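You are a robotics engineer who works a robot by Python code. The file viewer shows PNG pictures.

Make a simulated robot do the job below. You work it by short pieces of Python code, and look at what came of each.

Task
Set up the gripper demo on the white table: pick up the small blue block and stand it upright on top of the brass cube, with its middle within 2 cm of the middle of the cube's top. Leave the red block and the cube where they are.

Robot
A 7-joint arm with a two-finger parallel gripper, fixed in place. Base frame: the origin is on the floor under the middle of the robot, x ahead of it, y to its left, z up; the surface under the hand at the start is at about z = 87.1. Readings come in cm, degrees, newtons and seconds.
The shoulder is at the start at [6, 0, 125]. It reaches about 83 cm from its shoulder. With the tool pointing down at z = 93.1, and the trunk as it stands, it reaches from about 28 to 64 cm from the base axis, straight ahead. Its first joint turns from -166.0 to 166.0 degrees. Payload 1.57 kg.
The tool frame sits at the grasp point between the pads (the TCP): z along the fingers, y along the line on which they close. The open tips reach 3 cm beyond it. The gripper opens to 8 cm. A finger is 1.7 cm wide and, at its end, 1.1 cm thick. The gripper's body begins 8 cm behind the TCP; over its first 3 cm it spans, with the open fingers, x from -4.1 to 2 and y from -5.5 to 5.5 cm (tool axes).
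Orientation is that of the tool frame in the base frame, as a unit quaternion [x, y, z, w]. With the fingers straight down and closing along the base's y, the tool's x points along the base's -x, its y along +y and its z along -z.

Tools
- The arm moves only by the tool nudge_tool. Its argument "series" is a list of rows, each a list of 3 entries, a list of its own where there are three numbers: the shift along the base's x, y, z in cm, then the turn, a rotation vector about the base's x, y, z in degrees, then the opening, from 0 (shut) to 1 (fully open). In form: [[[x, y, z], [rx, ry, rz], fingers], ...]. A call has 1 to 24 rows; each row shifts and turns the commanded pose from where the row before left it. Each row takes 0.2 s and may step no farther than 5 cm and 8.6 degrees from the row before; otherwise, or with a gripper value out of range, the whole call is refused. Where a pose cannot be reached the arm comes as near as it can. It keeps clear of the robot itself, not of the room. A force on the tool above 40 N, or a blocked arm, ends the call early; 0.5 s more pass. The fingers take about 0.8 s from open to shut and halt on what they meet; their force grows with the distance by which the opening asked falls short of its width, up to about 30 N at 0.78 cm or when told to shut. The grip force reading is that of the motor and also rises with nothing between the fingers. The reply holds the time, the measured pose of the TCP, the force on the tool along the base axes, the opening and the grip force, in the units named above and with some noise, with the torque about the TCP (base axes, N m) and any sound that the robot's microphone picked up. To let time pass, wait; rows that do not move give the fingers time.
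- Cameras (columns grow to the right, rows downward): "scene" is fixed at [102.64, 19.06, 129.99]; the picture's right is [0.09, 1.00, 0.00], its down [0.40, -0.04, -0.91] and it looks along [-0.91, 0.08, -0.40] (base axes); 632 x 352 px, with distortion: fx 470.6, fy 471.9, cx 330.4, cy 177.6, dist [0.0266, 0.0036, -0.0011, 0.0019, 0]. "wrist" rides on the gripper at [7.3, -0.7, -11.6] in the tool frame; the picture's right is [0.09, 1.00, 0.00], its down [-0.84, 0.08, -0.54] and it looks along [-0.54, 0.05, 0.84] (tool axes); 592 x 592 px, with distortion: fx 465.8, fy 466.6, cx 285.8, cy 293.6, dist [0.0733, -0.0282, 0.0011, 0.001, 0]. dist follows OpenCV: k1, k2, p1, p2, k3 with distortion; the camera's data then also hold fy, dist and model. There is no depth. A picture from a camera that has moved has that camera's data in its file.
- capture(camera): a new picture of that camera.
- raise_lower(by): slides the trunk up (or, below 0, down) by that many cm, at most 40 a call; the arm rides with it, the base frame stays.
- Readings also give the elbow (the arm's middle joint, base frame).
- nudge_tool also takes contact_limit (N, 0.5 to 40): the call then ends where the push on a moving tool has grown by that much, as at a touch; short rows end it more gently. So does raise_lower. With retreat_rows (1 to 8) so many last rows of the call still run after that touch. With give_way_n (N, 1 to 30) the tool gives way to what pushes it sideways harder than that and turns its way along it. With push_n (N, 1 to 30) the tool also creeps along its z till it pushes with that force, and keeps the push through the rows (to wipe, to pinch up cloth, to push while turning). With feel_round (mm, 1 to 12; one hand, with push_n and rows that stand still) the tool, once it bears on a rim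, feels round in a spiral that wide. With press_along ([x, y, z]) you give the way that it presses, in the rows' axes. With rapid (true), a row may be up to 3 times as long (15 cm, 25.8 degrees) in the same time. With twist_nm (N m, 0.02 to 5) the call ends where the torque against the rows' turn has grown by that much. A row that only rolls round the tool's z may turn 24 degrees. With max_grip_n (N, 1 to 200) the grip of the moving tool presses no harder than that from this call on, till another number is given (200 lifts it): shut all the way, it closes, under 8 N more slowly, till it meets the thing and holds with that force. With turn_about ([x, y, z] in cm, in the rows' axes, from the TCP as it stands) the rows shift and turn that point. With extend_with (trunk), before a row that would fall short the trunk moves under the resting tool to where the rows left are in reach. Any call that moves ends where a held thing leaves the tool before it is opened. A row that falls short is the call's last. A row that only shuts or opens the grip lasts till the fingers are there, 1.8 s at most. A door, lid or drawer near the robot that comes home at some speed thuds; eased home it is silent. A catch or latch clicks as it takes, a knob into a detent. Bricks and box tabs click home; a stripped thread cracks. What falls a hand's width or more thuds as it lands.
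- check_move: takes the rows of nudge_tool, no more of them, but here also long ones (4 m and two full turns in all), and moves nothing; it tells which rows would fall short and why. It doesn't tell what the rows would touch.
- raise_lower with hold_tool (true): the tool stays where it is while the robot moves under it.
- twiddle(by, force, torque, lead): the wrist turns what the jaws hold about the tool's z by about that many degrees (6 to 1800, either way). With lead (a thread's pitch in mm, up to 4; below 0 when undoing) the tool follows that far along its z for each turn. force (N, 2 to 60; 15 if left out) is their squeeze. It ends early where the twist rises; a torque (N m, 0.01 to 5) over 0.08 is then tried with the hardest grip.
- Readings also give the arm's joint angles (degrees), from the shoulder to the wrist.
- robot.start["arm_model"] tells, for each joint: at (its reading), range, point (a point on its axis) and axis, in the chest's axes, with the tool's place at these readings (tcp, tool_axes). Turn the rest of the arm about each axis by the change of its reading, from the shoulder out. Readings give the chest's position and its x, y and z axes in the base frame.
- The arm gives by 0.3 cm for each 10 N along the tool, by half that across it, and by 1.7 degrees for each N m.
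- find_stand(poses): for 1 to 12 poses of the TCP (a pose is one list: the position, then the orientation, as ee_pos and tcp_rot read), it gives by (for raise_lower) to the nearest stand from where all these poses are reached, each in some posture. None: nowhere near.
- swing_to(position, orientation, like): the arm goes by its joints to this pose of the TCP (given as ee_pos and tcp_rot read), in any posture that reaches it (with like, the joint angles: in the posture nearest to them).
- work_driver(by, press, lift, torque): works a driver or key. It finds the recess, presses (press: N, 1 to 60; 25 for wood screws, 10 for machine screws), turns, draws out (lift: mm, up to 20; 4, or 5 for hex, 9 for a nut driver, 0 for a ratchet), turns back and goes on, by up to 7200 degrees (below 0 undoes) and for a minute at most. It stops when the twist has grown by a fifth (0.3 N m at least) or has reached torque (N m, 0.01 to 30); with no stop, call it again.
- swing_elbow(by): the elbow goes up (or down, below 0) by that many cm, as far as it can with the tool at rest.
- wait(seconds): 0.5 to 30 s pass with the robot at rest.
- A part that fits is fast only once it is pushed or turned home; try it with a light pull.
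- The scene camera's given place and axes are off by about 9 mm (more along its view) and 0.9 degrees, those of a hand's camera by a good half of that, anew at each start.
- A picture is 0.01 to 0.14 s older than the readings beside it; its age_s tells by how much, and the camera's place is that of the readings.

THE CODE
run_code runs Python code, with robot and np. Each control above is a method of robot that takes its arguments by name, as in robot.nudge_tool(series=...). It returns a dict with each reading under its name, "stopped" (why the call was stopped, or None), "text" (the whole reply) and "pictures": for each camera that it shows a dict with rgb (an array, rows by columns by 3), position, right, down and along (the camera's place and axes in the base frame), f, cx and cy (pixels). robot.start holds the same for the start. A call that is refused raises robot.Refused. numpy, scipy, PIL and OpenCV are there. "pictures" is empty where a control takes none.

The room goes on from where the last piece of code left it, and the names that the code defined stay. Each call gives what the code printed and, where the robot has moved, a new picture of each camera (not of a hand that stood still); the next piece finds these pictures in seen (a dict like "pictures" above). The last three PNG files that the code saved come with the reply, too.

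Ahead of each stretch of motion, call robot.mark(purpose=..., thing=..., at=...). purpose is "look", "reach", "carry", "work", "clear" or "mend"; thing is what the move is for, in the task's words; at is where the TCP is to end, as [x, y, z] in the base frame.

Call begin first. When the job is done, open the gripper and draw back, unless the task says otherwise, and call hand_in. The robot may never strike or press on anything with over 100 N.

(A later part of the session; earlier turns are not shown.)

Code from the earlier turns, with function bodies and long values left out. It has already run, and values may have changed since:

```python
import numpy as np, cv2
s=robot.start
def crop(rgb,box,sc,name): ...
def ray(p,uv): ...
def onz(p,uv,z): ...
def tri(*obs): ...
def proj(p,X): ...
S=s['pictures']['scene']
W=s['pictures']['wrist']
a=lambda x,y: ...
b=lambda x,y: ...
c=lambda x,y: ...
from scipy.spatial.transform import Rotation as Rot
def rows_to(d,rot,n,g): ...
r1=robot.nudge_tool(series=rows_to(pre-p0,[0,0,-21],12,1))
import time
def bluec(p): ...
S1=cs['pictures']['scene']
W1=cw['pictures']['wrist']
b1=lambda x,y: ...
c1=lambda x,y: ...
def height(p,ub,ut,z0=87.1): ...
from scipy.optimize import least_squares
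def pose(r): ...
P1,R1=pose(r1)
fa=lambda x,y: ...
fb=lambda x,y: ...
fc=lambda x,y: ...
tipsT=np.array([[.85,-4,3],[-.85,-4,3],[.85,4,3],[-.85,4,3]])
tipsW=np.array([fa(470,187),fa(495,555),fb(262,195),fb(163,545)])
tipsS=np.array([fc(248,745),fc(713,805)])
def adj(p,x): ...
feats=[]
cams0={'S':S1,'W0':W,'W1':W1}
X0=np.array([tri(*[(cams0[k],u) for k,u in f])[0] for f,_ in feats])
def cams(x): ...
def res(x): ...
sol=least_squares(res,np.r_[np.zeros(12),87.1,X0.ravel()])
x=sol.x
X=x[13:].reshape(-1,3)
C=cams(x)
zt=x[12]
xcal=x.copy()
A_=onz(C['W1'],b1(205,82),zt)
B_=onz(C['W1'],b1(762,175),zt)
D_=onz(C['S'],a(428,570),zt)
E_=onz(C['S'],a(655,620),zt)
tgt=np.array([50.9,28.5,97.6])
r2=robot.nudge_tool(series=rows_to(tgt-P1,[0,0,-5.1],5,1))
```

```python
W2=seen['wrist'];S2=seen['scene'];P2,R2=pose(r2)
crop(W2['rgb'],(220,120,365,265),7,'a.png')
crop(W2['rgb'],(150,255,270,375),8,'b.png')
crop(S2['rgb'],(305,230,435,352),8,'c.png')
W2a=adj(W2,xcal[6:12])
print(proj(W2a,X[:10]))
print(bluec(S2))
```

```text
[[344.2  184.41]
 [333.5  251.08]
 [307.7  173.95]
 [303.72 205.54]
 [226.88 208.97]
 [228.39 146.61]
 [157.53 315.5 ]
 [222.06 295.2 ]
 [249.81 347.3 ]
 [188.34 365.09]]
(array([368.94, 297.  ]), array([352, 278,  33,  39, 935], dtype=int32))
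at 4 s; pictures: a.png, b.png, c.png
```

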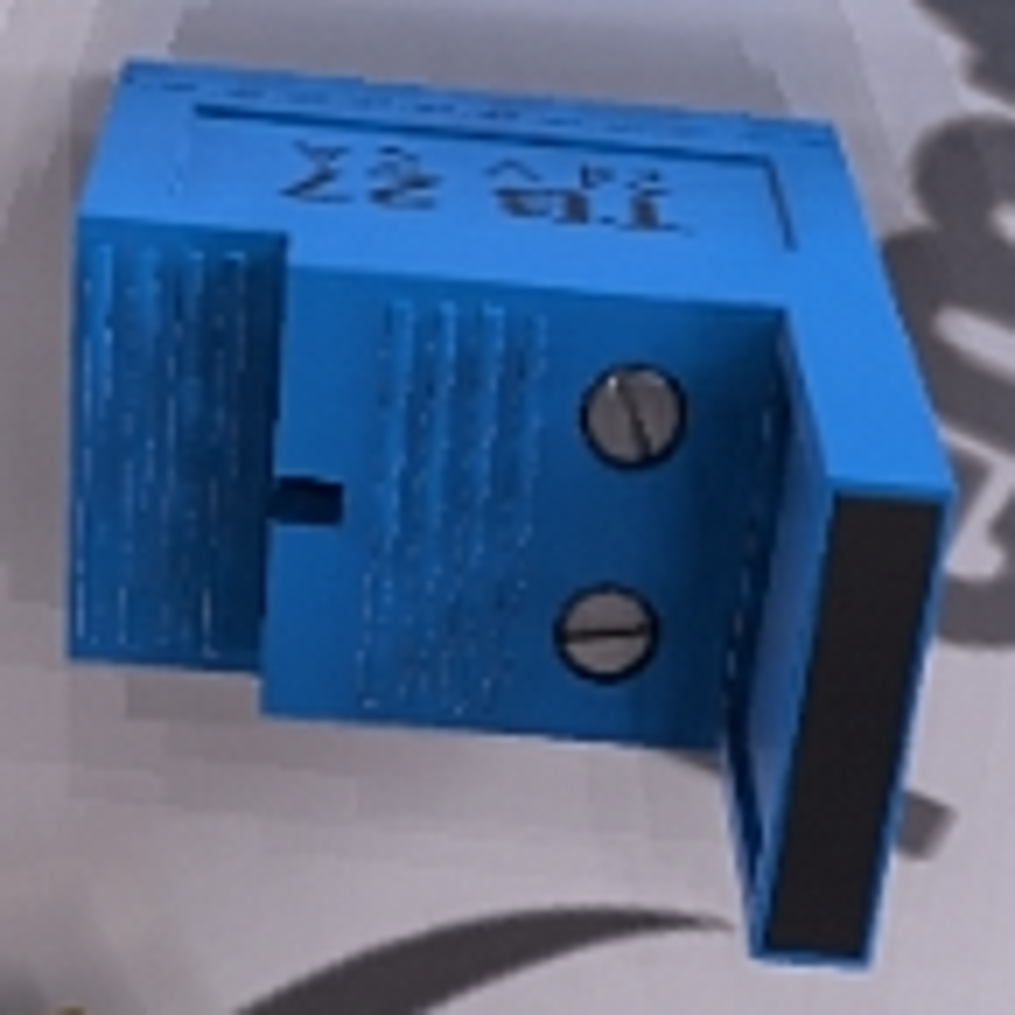

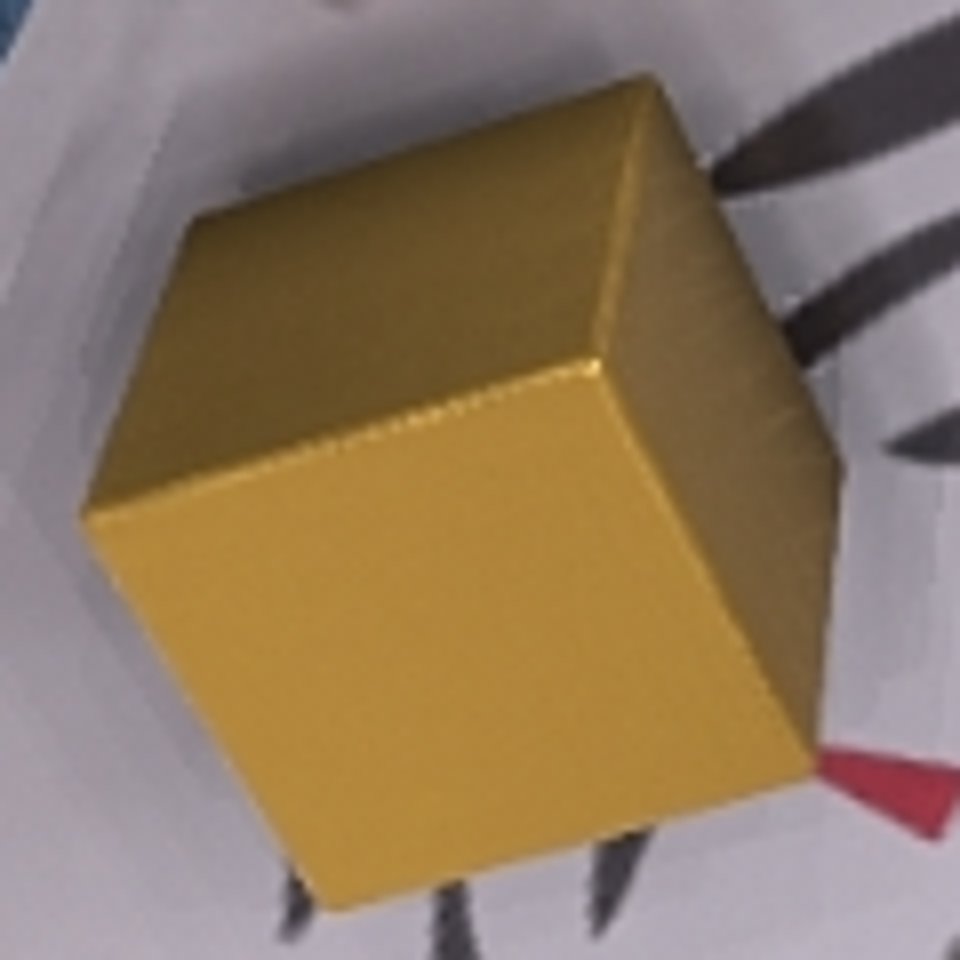

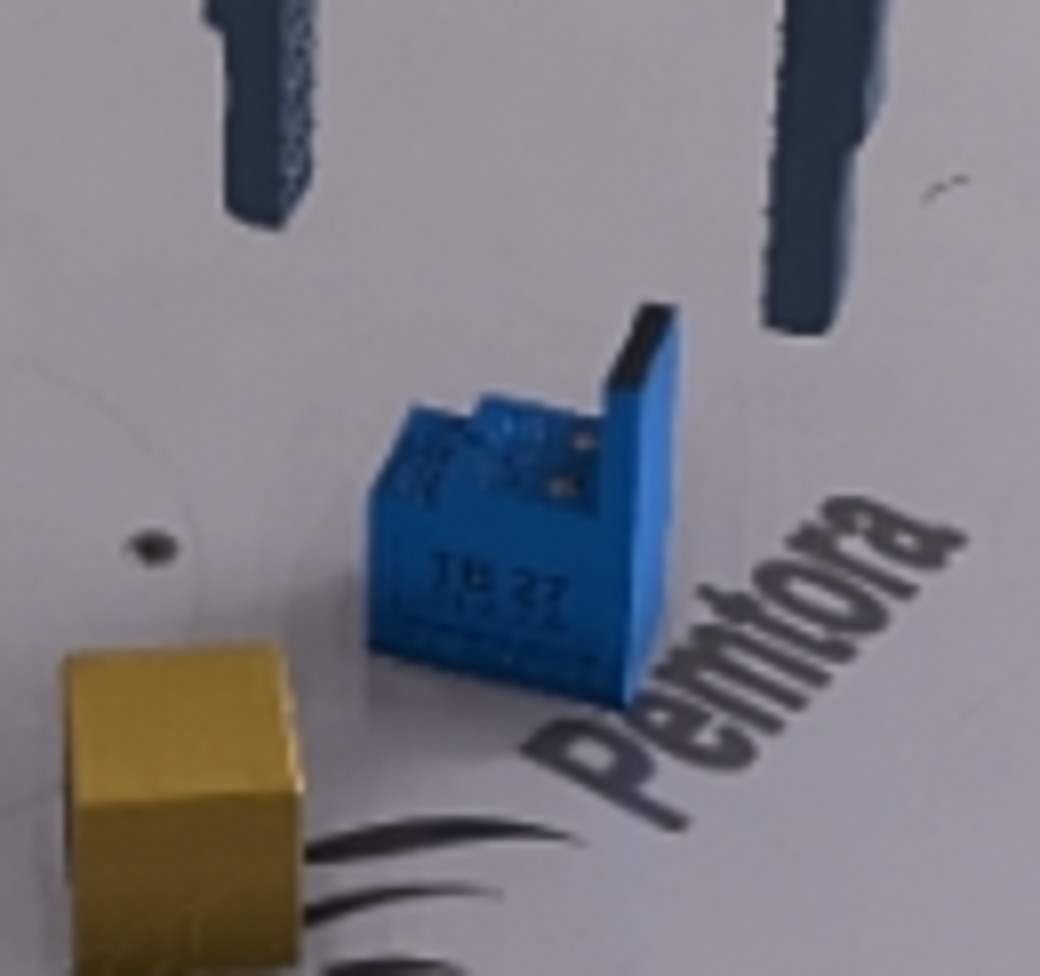

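```python
a2=lambda x,y:(220+(x+.5)/7-.5,120+(y+.5)/7-.5)
b2=lambda x,y:(150+(x+.5)/8-.5,255+(y+.5)/8-.5)
c2=lambda x,y:(305+(x+.5)/8-.5,230+(y+.5)/8-.5)
new=[a2(888,495),a2(812,958),a2(633,416),a2(607,633),a2(68,658),a2(78,215),b2(80,520),b2(596,366),b2(815,770),b2(322,912)]
for i,u in enumerate(new): feats[i][0].append(('W2',u))
tipsS2=np.array([c2(280,230),c2(765,328)])
def cams(x,n): return {'S':adj(S1,x[:6]),'W0':adj(W,x[6:12]+np.r_[0,0,0,n[0:3]]),'W1':adj(W1,x[6:12]+np.r_[0,0,0,n[3:6]]),'W2':adj(W2,x[6:12]+np.r_[0,0,0,n[6:9]])}
def res(x):
    n=x[13:22];tz,tw=x[22:24];C=cams(x,n);X=x[24:].reshape(-1,3);r=[]
    T=tipsT*np.array([1,1+tw/4,1])+[0,0,tz]
    for (f,t),Xi in zip(feats,X):
        for k,u in f: r+=list((proj(C[k],Xi)[0]-u)/0.6)
        if t: r.append((Xi[2]-x[12])/0.03)
    r+=list((proj(adj(W1,x[6:12]),P1+T@R1.T)-tipsW).ravel()/2.5)
    r+=list((proj(C['S'],P1+T[[1,3]]@R1.T)-tipsS).ravel()/1)
    r+=list((proj(C['S'],P2+T[[1,3]]@R2.T)-tipsS2).ravel()/1)
    r+=list(x[:3]/.6)+list(x[3:6]/.55)+list(x[6:9]/.3)+list(x[9:12]/.35)+[(x[12]-87.1)/.15]+list(n/.15)+[tz/.3,tw/.07]
    return np.array(r)
sol=least_squares(res,np.r_[xcal[:13],np.zeros(11),xcal[13:]]);x=sol.x
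print(x[:24],np.sqrt(np.mean(sol.fun**2)));X=x[24:].reshape(-1,3);print(X[:10])
C=cams(x,x[13:22]);zt=x[12];xcal2=x.copy()
A_=onz(C['W2'],a2(125,60),zt);B_=onz(C['W2'],a2(833,122),zt)
D_=onz(C['S'],a(428,570),zt);E_=onz(C['S'],a(655,620),zt)
bm=(A_+B_+D_+E_)/4;cm=X[6:10].mean(0)
print(A_,B_,D_,E_,'mid',bm,'cube',cm, 'yaw',np.degrees(np.arctan2(*(B_-A_)[:2])))
```

```text
[-0.81 -0.02 -0.72  0.01  0.3   0.44  0.24  0.6   0.65 -0.36  0.1  -0.28
 87.11  0.05 -0.04 -0.   -0.17  0.08 -0.01  0.11 -0.12 -0.08 -0.13  0.07] 0.5186020718852942
[[51.04 30.77 93.54]
 [53.34 29.67 93.59]
 [51.11 29.53 90.98]
 [52.3  28.95 90.94]
 [51.51 25.78 90.44]
 [49.13 26.94 90.45]
 [55.3  20.38 90.63]
 [55.36 23.78 90.62]
 [58.73 23.76 90.59]
 [58.69 20.29 90.6 ]]
[49.08 26.91 87.11] [51.06 31.08 87.11] [51.5  25.83 87.11] [53.38 30.   87.11] mid [51.26 28.46 87.11] cube [57.02 22.05 90.61] yaw 25.442754838295485
at 4 s; pictures: none, as the robot has not moved
```

```python
g=np.array([51.15,28.45,91.0])
robot.mark(purpose="reach",thing="small blue block",at=g.tolist())
rows=rows_to(g-P2,[0,0,0.4],6,[1,1,1,0.95,0.9,0.85])+[[[0,0,0],[0,0,0],0]]
r3=robot.nudge_tool(series=rows,max_grip_n=15)
print(r3['text'])
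```

```text
time_s: 7.2
ee_pos: [50.96, 28.38, 90.95]
tcp_rot: [0.224, 0.975, 0.0, 0.0]
ft_force: [1.0, 0.4, -0.5]
moment: [0.03, 0.04, 0.01]
width: 4.56
finger_force: 14.3
joint angles: [-63.8, 79.0, 96.1, 62.0, -83.0, -79.6, 26.4]
elbow: [22.06, 25.04, 119.36]
joints allow a turn about the tool's z of: [140.0, -200.0]
trunk travel left (down, up): [-62.5, 36.5]
chest position: [0.07, -0.09, 125.35]
chest axes: [[1.0, 0.0, 0.0], [0.0, 1.0, 0.0], [0.0, 0.0, 1.0]]
at 7 s; pictures: scene, wrist
```

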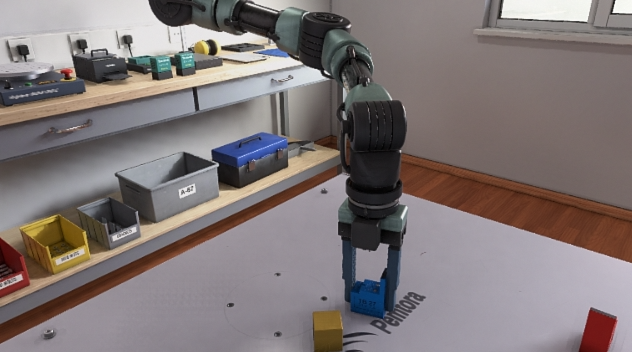

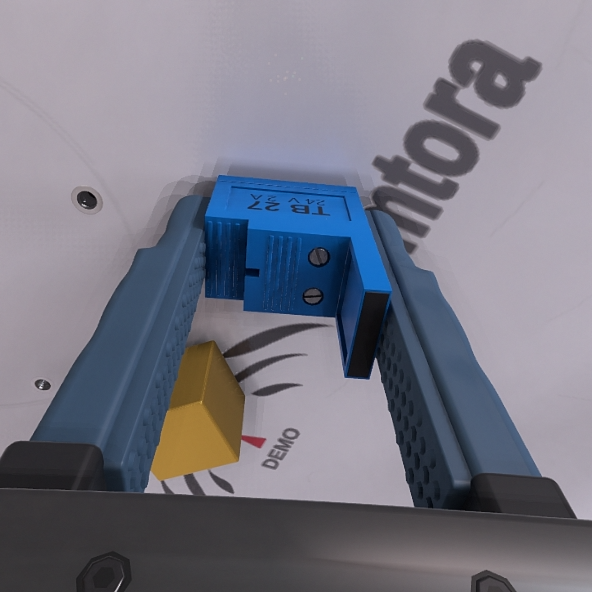

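```python
P3,R3=pose(r3);W3=seen['wrist'];S3=seen['scene']
print(bluec(S3))
d=cm[:2]-bm[:2]
place=np.r_[P3[:2]+d,P3[2]+3.5]
robot.mark(purpose="carry",thing="small blue block",at=place.round(2).tolist())
prof=[(0.8,0),(1.8,.02),(1.8,.08),(1.0,.2),(0.3,.27),(-0.1,.24),(-0.5,.14),(-0.6,.05)]
r4=robot.nudge_tool(series=[[[float(d[0]*f),float(d[1]*f),dz],[0,0,0],0] for dz,f in prof])
print(place,r4['text'])
crop(seen['scene']['rgb'],(280,240,400,352),8,'a.png')
```

```text
(array([369.2 , 297.78]), array([350, 279,  36,  38, 886], dtype=int32))
[56.72 21.98 94.45] time_s: 9.2
ee_pos: [56.91, 22.02, 95.45]
tcp_rot: [0.224, 0.975, 0.0, 0.0]
ft_force: [-0.1, 0.8, -0.2]
moment: [0.01, -0.01, 0.04]
width: 4.56
finger_force: 14.4
joint angles: [-51.1, 83.0, 92.5, 55.2, -85.6, -84.0, 21.4]
elbow: [26.96, 21.23, 121.7]
joints allow a turn about the tool's z of: [150.0, -190.0]
trunk travel left (down, up): [-62.5, 36.5]
chest position: [0.06, -0.04, 125.23]
chest axes: [[1.0, 0.0, -0.0001], [0.0, 1.0, -0.0001], [0.0001, 0.0001, 1.0]]
at 9 s; pictures: scene, wrist, a.png
```

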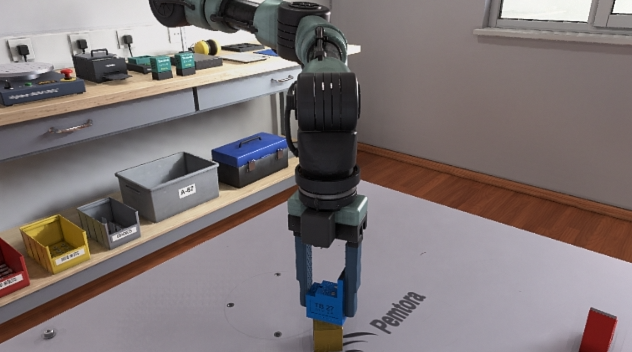

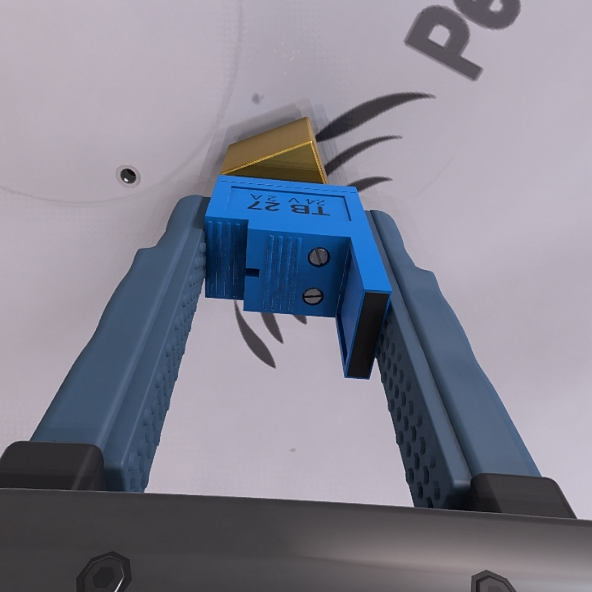

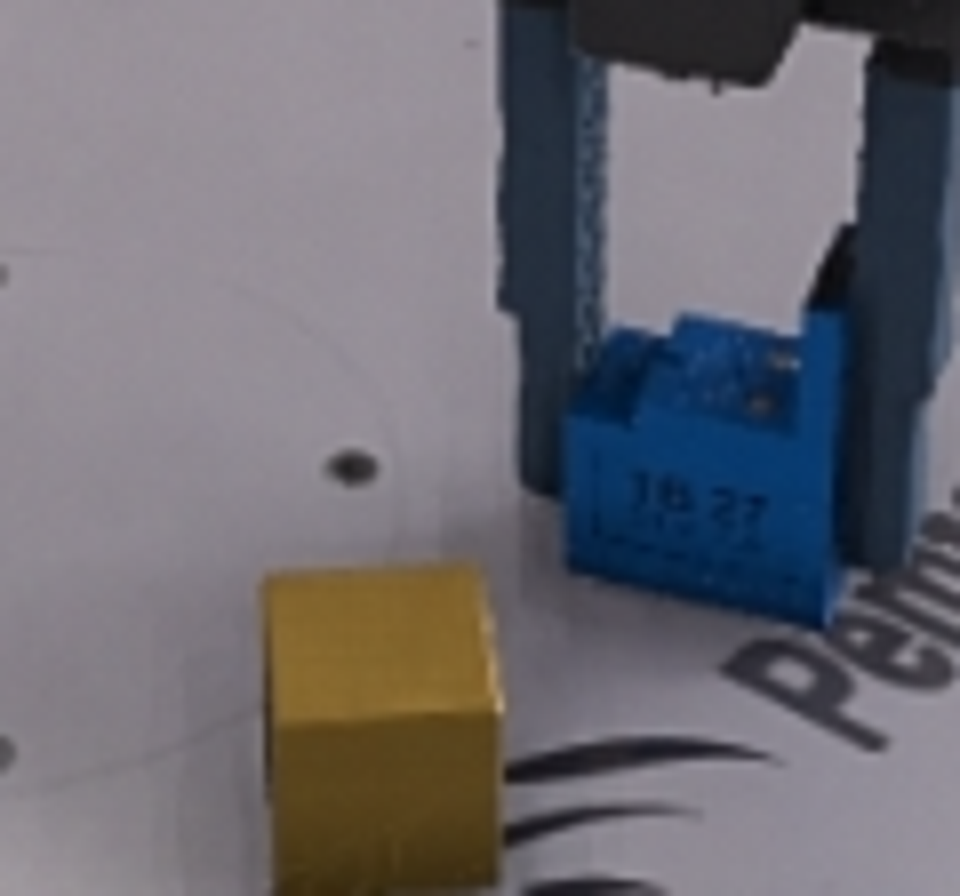

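```python
P4,R4=pose(r4);W4=seen['wrist'];S4=seen['scene']
Wa=adj(W4,xcal2[6:12])
q1=onz(Wa,(219,175.5),91.61);q2=onz(Wa,(355,187),91.61);e=(q2-q1)/np.linalg.norm(q2-q1)
print(q1,q2,np.linalg.norm(q2-q1),'block mid',(q1+q2)/2+1.3*np.array([e[1],-e[0],0]))
k1=onz(Wa,(221,173),90.61);k2=onz(Wa,(311,141),90.61);e=(k2-k1)/np.linalg.norm(k2-k1)
print(k1,k2,np.linalg.norm(k2-k1),'cube mid',(k1+k2)/2+1.73*np.array([e[1],-e[0],0]))
crop(S4['rgb'],(280,240,400,352),8,'a.png')
crop(W4['rgb'],(200,100,380,220),6,'b.png')
```

```text
[55.09 20.44 91.61] [57.05 24.61 91.61] 4.606996067584257 block mid [57.24 21.97 91.61]
[55.3  20.28 90.61] [55.35 23.64 90.61] 3.3592080957347052 cube mid [57.06 21.94 90.61]
at 9 s; pictures: a.png, b.png
```

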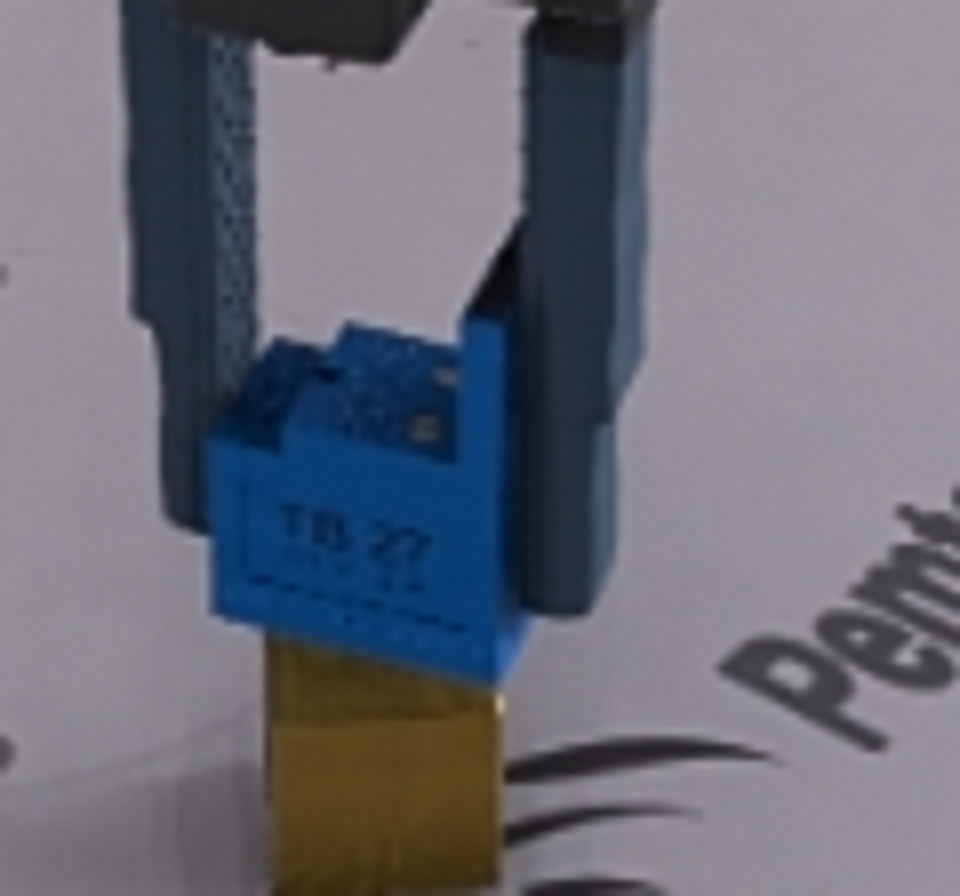

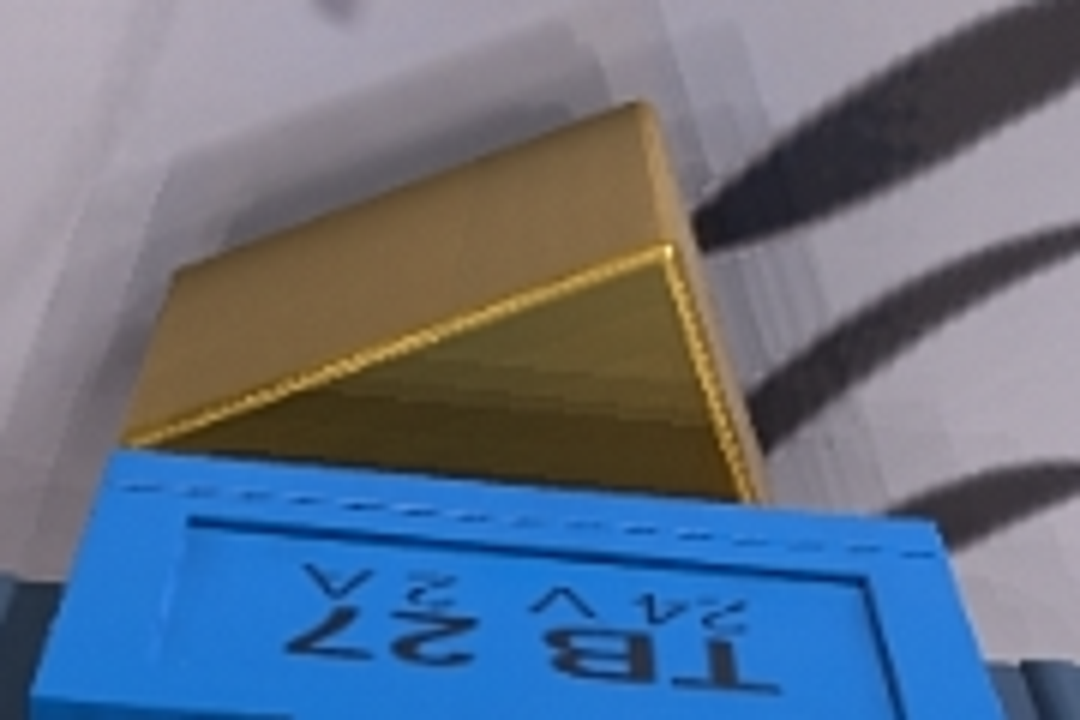

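```python
robot.mark(purpose="carry",thing="small blue block",at=[56.8,22.0,94.4])
rows=[[[-0.08,0,-0.4],[0,0,0],0],[[-0.05,0,-0.3],[0,0,0],0],[[0,0,-0.2],[0,0,0],0]]+[[[0,0,-0.1],[0,0,0],0]]*4
r5=robot.nudge_tool(series=rows,contact_limit=3)
print(r5['stopped'],r5['text'])
```

```text
stopped in row 6: the force on the tool changed by as much as was asked; the commanded pose now lies on the row's line, as far along as the tool got time_s: 11.0
ee_pos: [56.79, 22.11, 94.57]
tcp_rot: [0.224, 0.975, 0.0, -0.001]
ft_force: [-1.3, -0.6, 0.7]
moment: [0.0, 0.01, 0.0]
width: 4.56
finger_force: 14.6
joint angles: [-51.4, 82.0, 92.7, 55.3, -84.9, -83.3, 21.4]
elbow: [27.0, 21.2, 120.76]
joints allow a turn about the tool's z of: [150.0, -190.0]
trunk travel left (down, up): [-62.7, 36.3]
chest position: [0.05, -0.05, 125.23]
chest axes: [[1.0, 0.0, 0.0], [0.0, 1.0, 0.0], [0.0, 0.0, 1.0]]
stopped in row 6: the force on the tool changed by as much as was asked; the commanded pose now lies on the row's line, as far along as the tool got
at 11 s; pictures: scene, wrist
```

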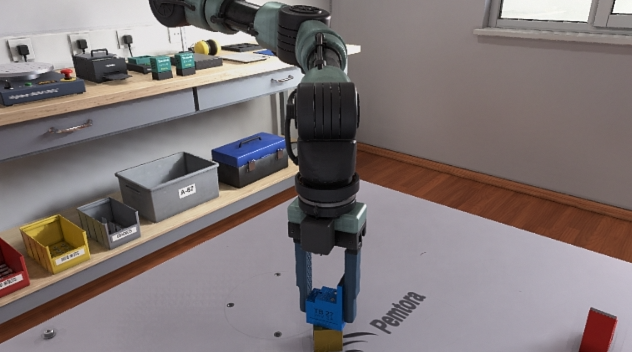

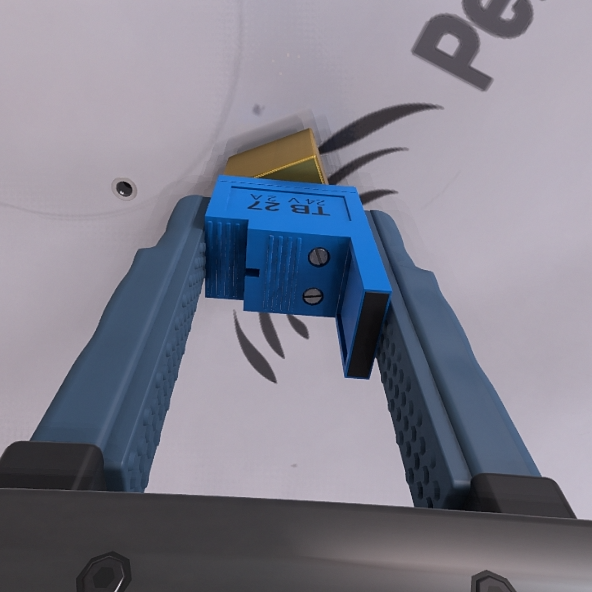

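```python
P5,_=pose(r5)
robot.mark(purpose="clear",thing="small blue block",at=(P5+[0,0,13]).round(1).tolist())
r6=robot.nudge_tool(series=[[[0,0,0],[0,0,0],1]]+rows_to([0,0,13],[0,0,0],7,1))
print(r6['text'])
```

```text
time_s: 13.5
ee_pos: [56.67, 21.95, 107.51]
tcp_rot: [0.224, 0.975, 0.0, -0.001]
ft_force: [-0.6, -0.2, -0.9]
moment: [0.03, -0.01, 0.02]
width: 8.01
finger_force: 0.1
joint angles: [-52.4, 92.2, 84.8, 58.0, -89.1, -95.6, 20.2]
elbow: [26.66, 21.97, 126.91]
joints allow a turn about the tool's z of: [150.0, -190.0]
trunk travel left (down, up): [-62.7, 36.3]
chest position: [-0.05, 0.04, 125.6]
chest axes: [[1.0, 0.0, 0.0], [0.0, 1.0, 0.0], [0.0, 0.0, 1.0]]
at 14 s; pictures: scene, wrist
```

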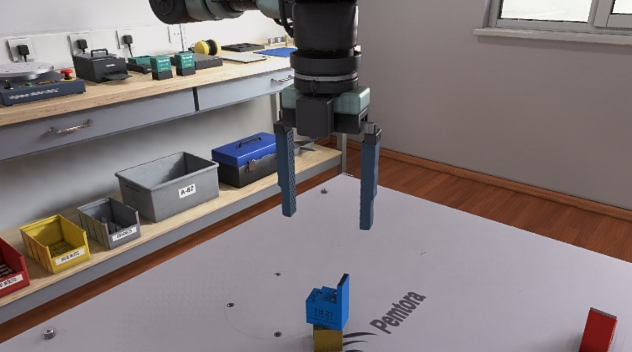

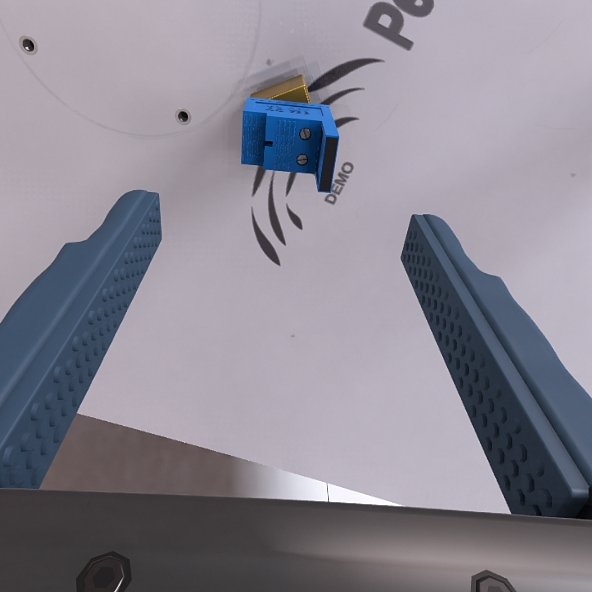

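```python
S6=seen['scene'];print(bluec(S6))
time.sleep(2)
S7=robot.capture(camera='scene')['pictures']['scene'];W7=robot.capture(camera='wrist')['pictures']['wrist'];print(bluec(S7))
def cent(p,f,box):
    h=cv2.cvtColor(p['rgb'],cv2.COLOR_RGB2HSV)[box[1]:box[3],box[0]:box[2]].astype(int);m=f(h);yy,xx=np.nonzero(m);return round(xx.mean()+box[0],2),round(yy.mean()+box[1],2),len(xx)
red=lambda h:((h[...,0]<8)|(h[...,0]>172))&(h[...,1]>150)
br=lambda h:(h[...,0]>12)&(h[...,0]<32)&(h[...,1]>120)
print('red',cent(S,red,(570,300,632,352)),cent(S7,red,(570,300,632,352)))
print('cube',cent(S,br,(300,335,360,352)),cent(S7,br,(300,335,360,352)))
Sa=adj(S7,xcal2[:6]);Wa=adj(W7,xcal2[6:12])
pts=[onz(Sa,(307,321.5),90.61),onz(Sa,(342,331),90.61),onz(Wa,(247,98),90.61),onz(Wa,(327,105),90.61)]
print(np.array(pts),np.mean(pts,0),cm)
crop(S7['rgb'],(280,250,390,352),8,'a.png');crop(W7['rgb'],(225,65,360,200),7,'b.png')
```

```text
(array([327.71, 307.33]), array([ 306,  283,   42,   47, 1441], dtype=int32))
(array([327.83, 307.28]), array([ 306,  283,   42,   47, 1448], dtype=int32))
red (np.float64(597.0), np.float64(332.69), 1049) (np.float64(596.96), np.float64(332.68), 1042)
cube (np.float64(327.71), np.float64(342.79), 451) (np.float64(327.71), np.float64(342.79), 451)
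[[57.08 19.58 90.61]
 [59.17 23.68 90.61]
 [54.89 20.48 90.61]
 [56.81 24.6  90.61]] [56.99 22.08 90.61] [57.02 22.05 90.61]
at 14 s; pictures: a.png, b.png
```

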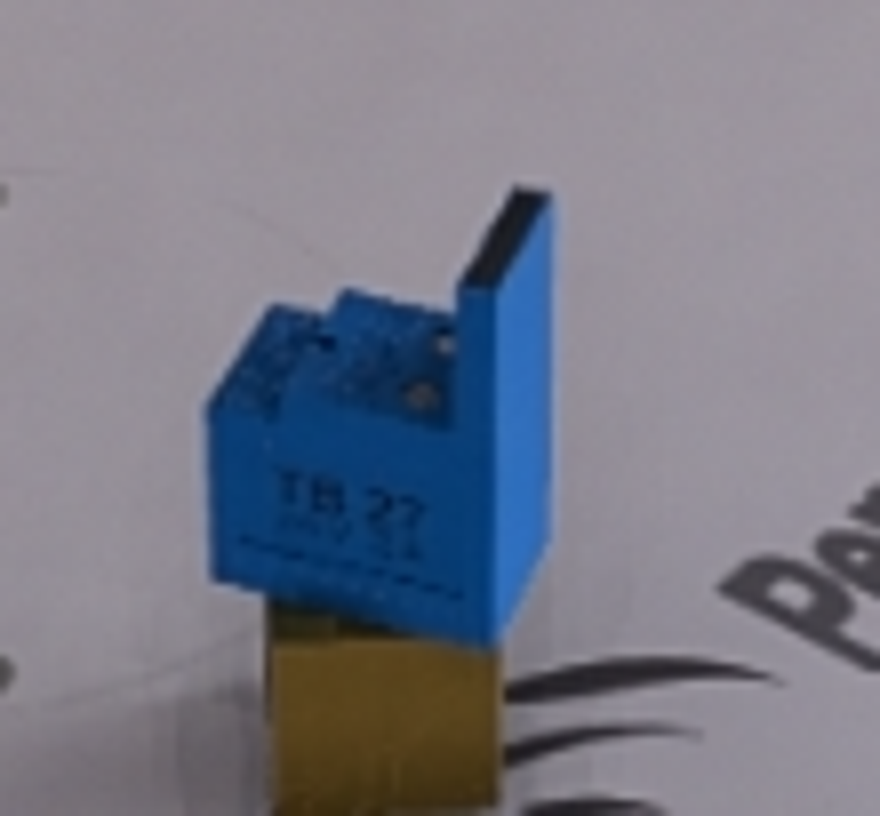

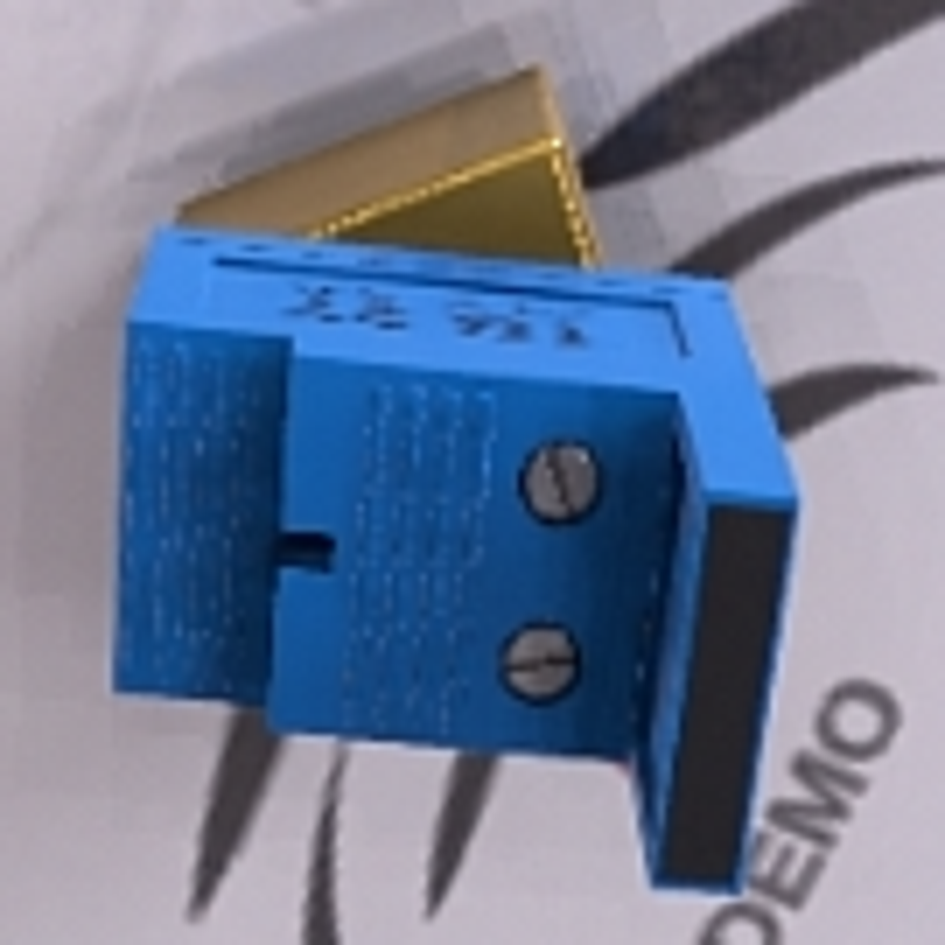

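Request:
hand_in()

```text
Handed in.
```

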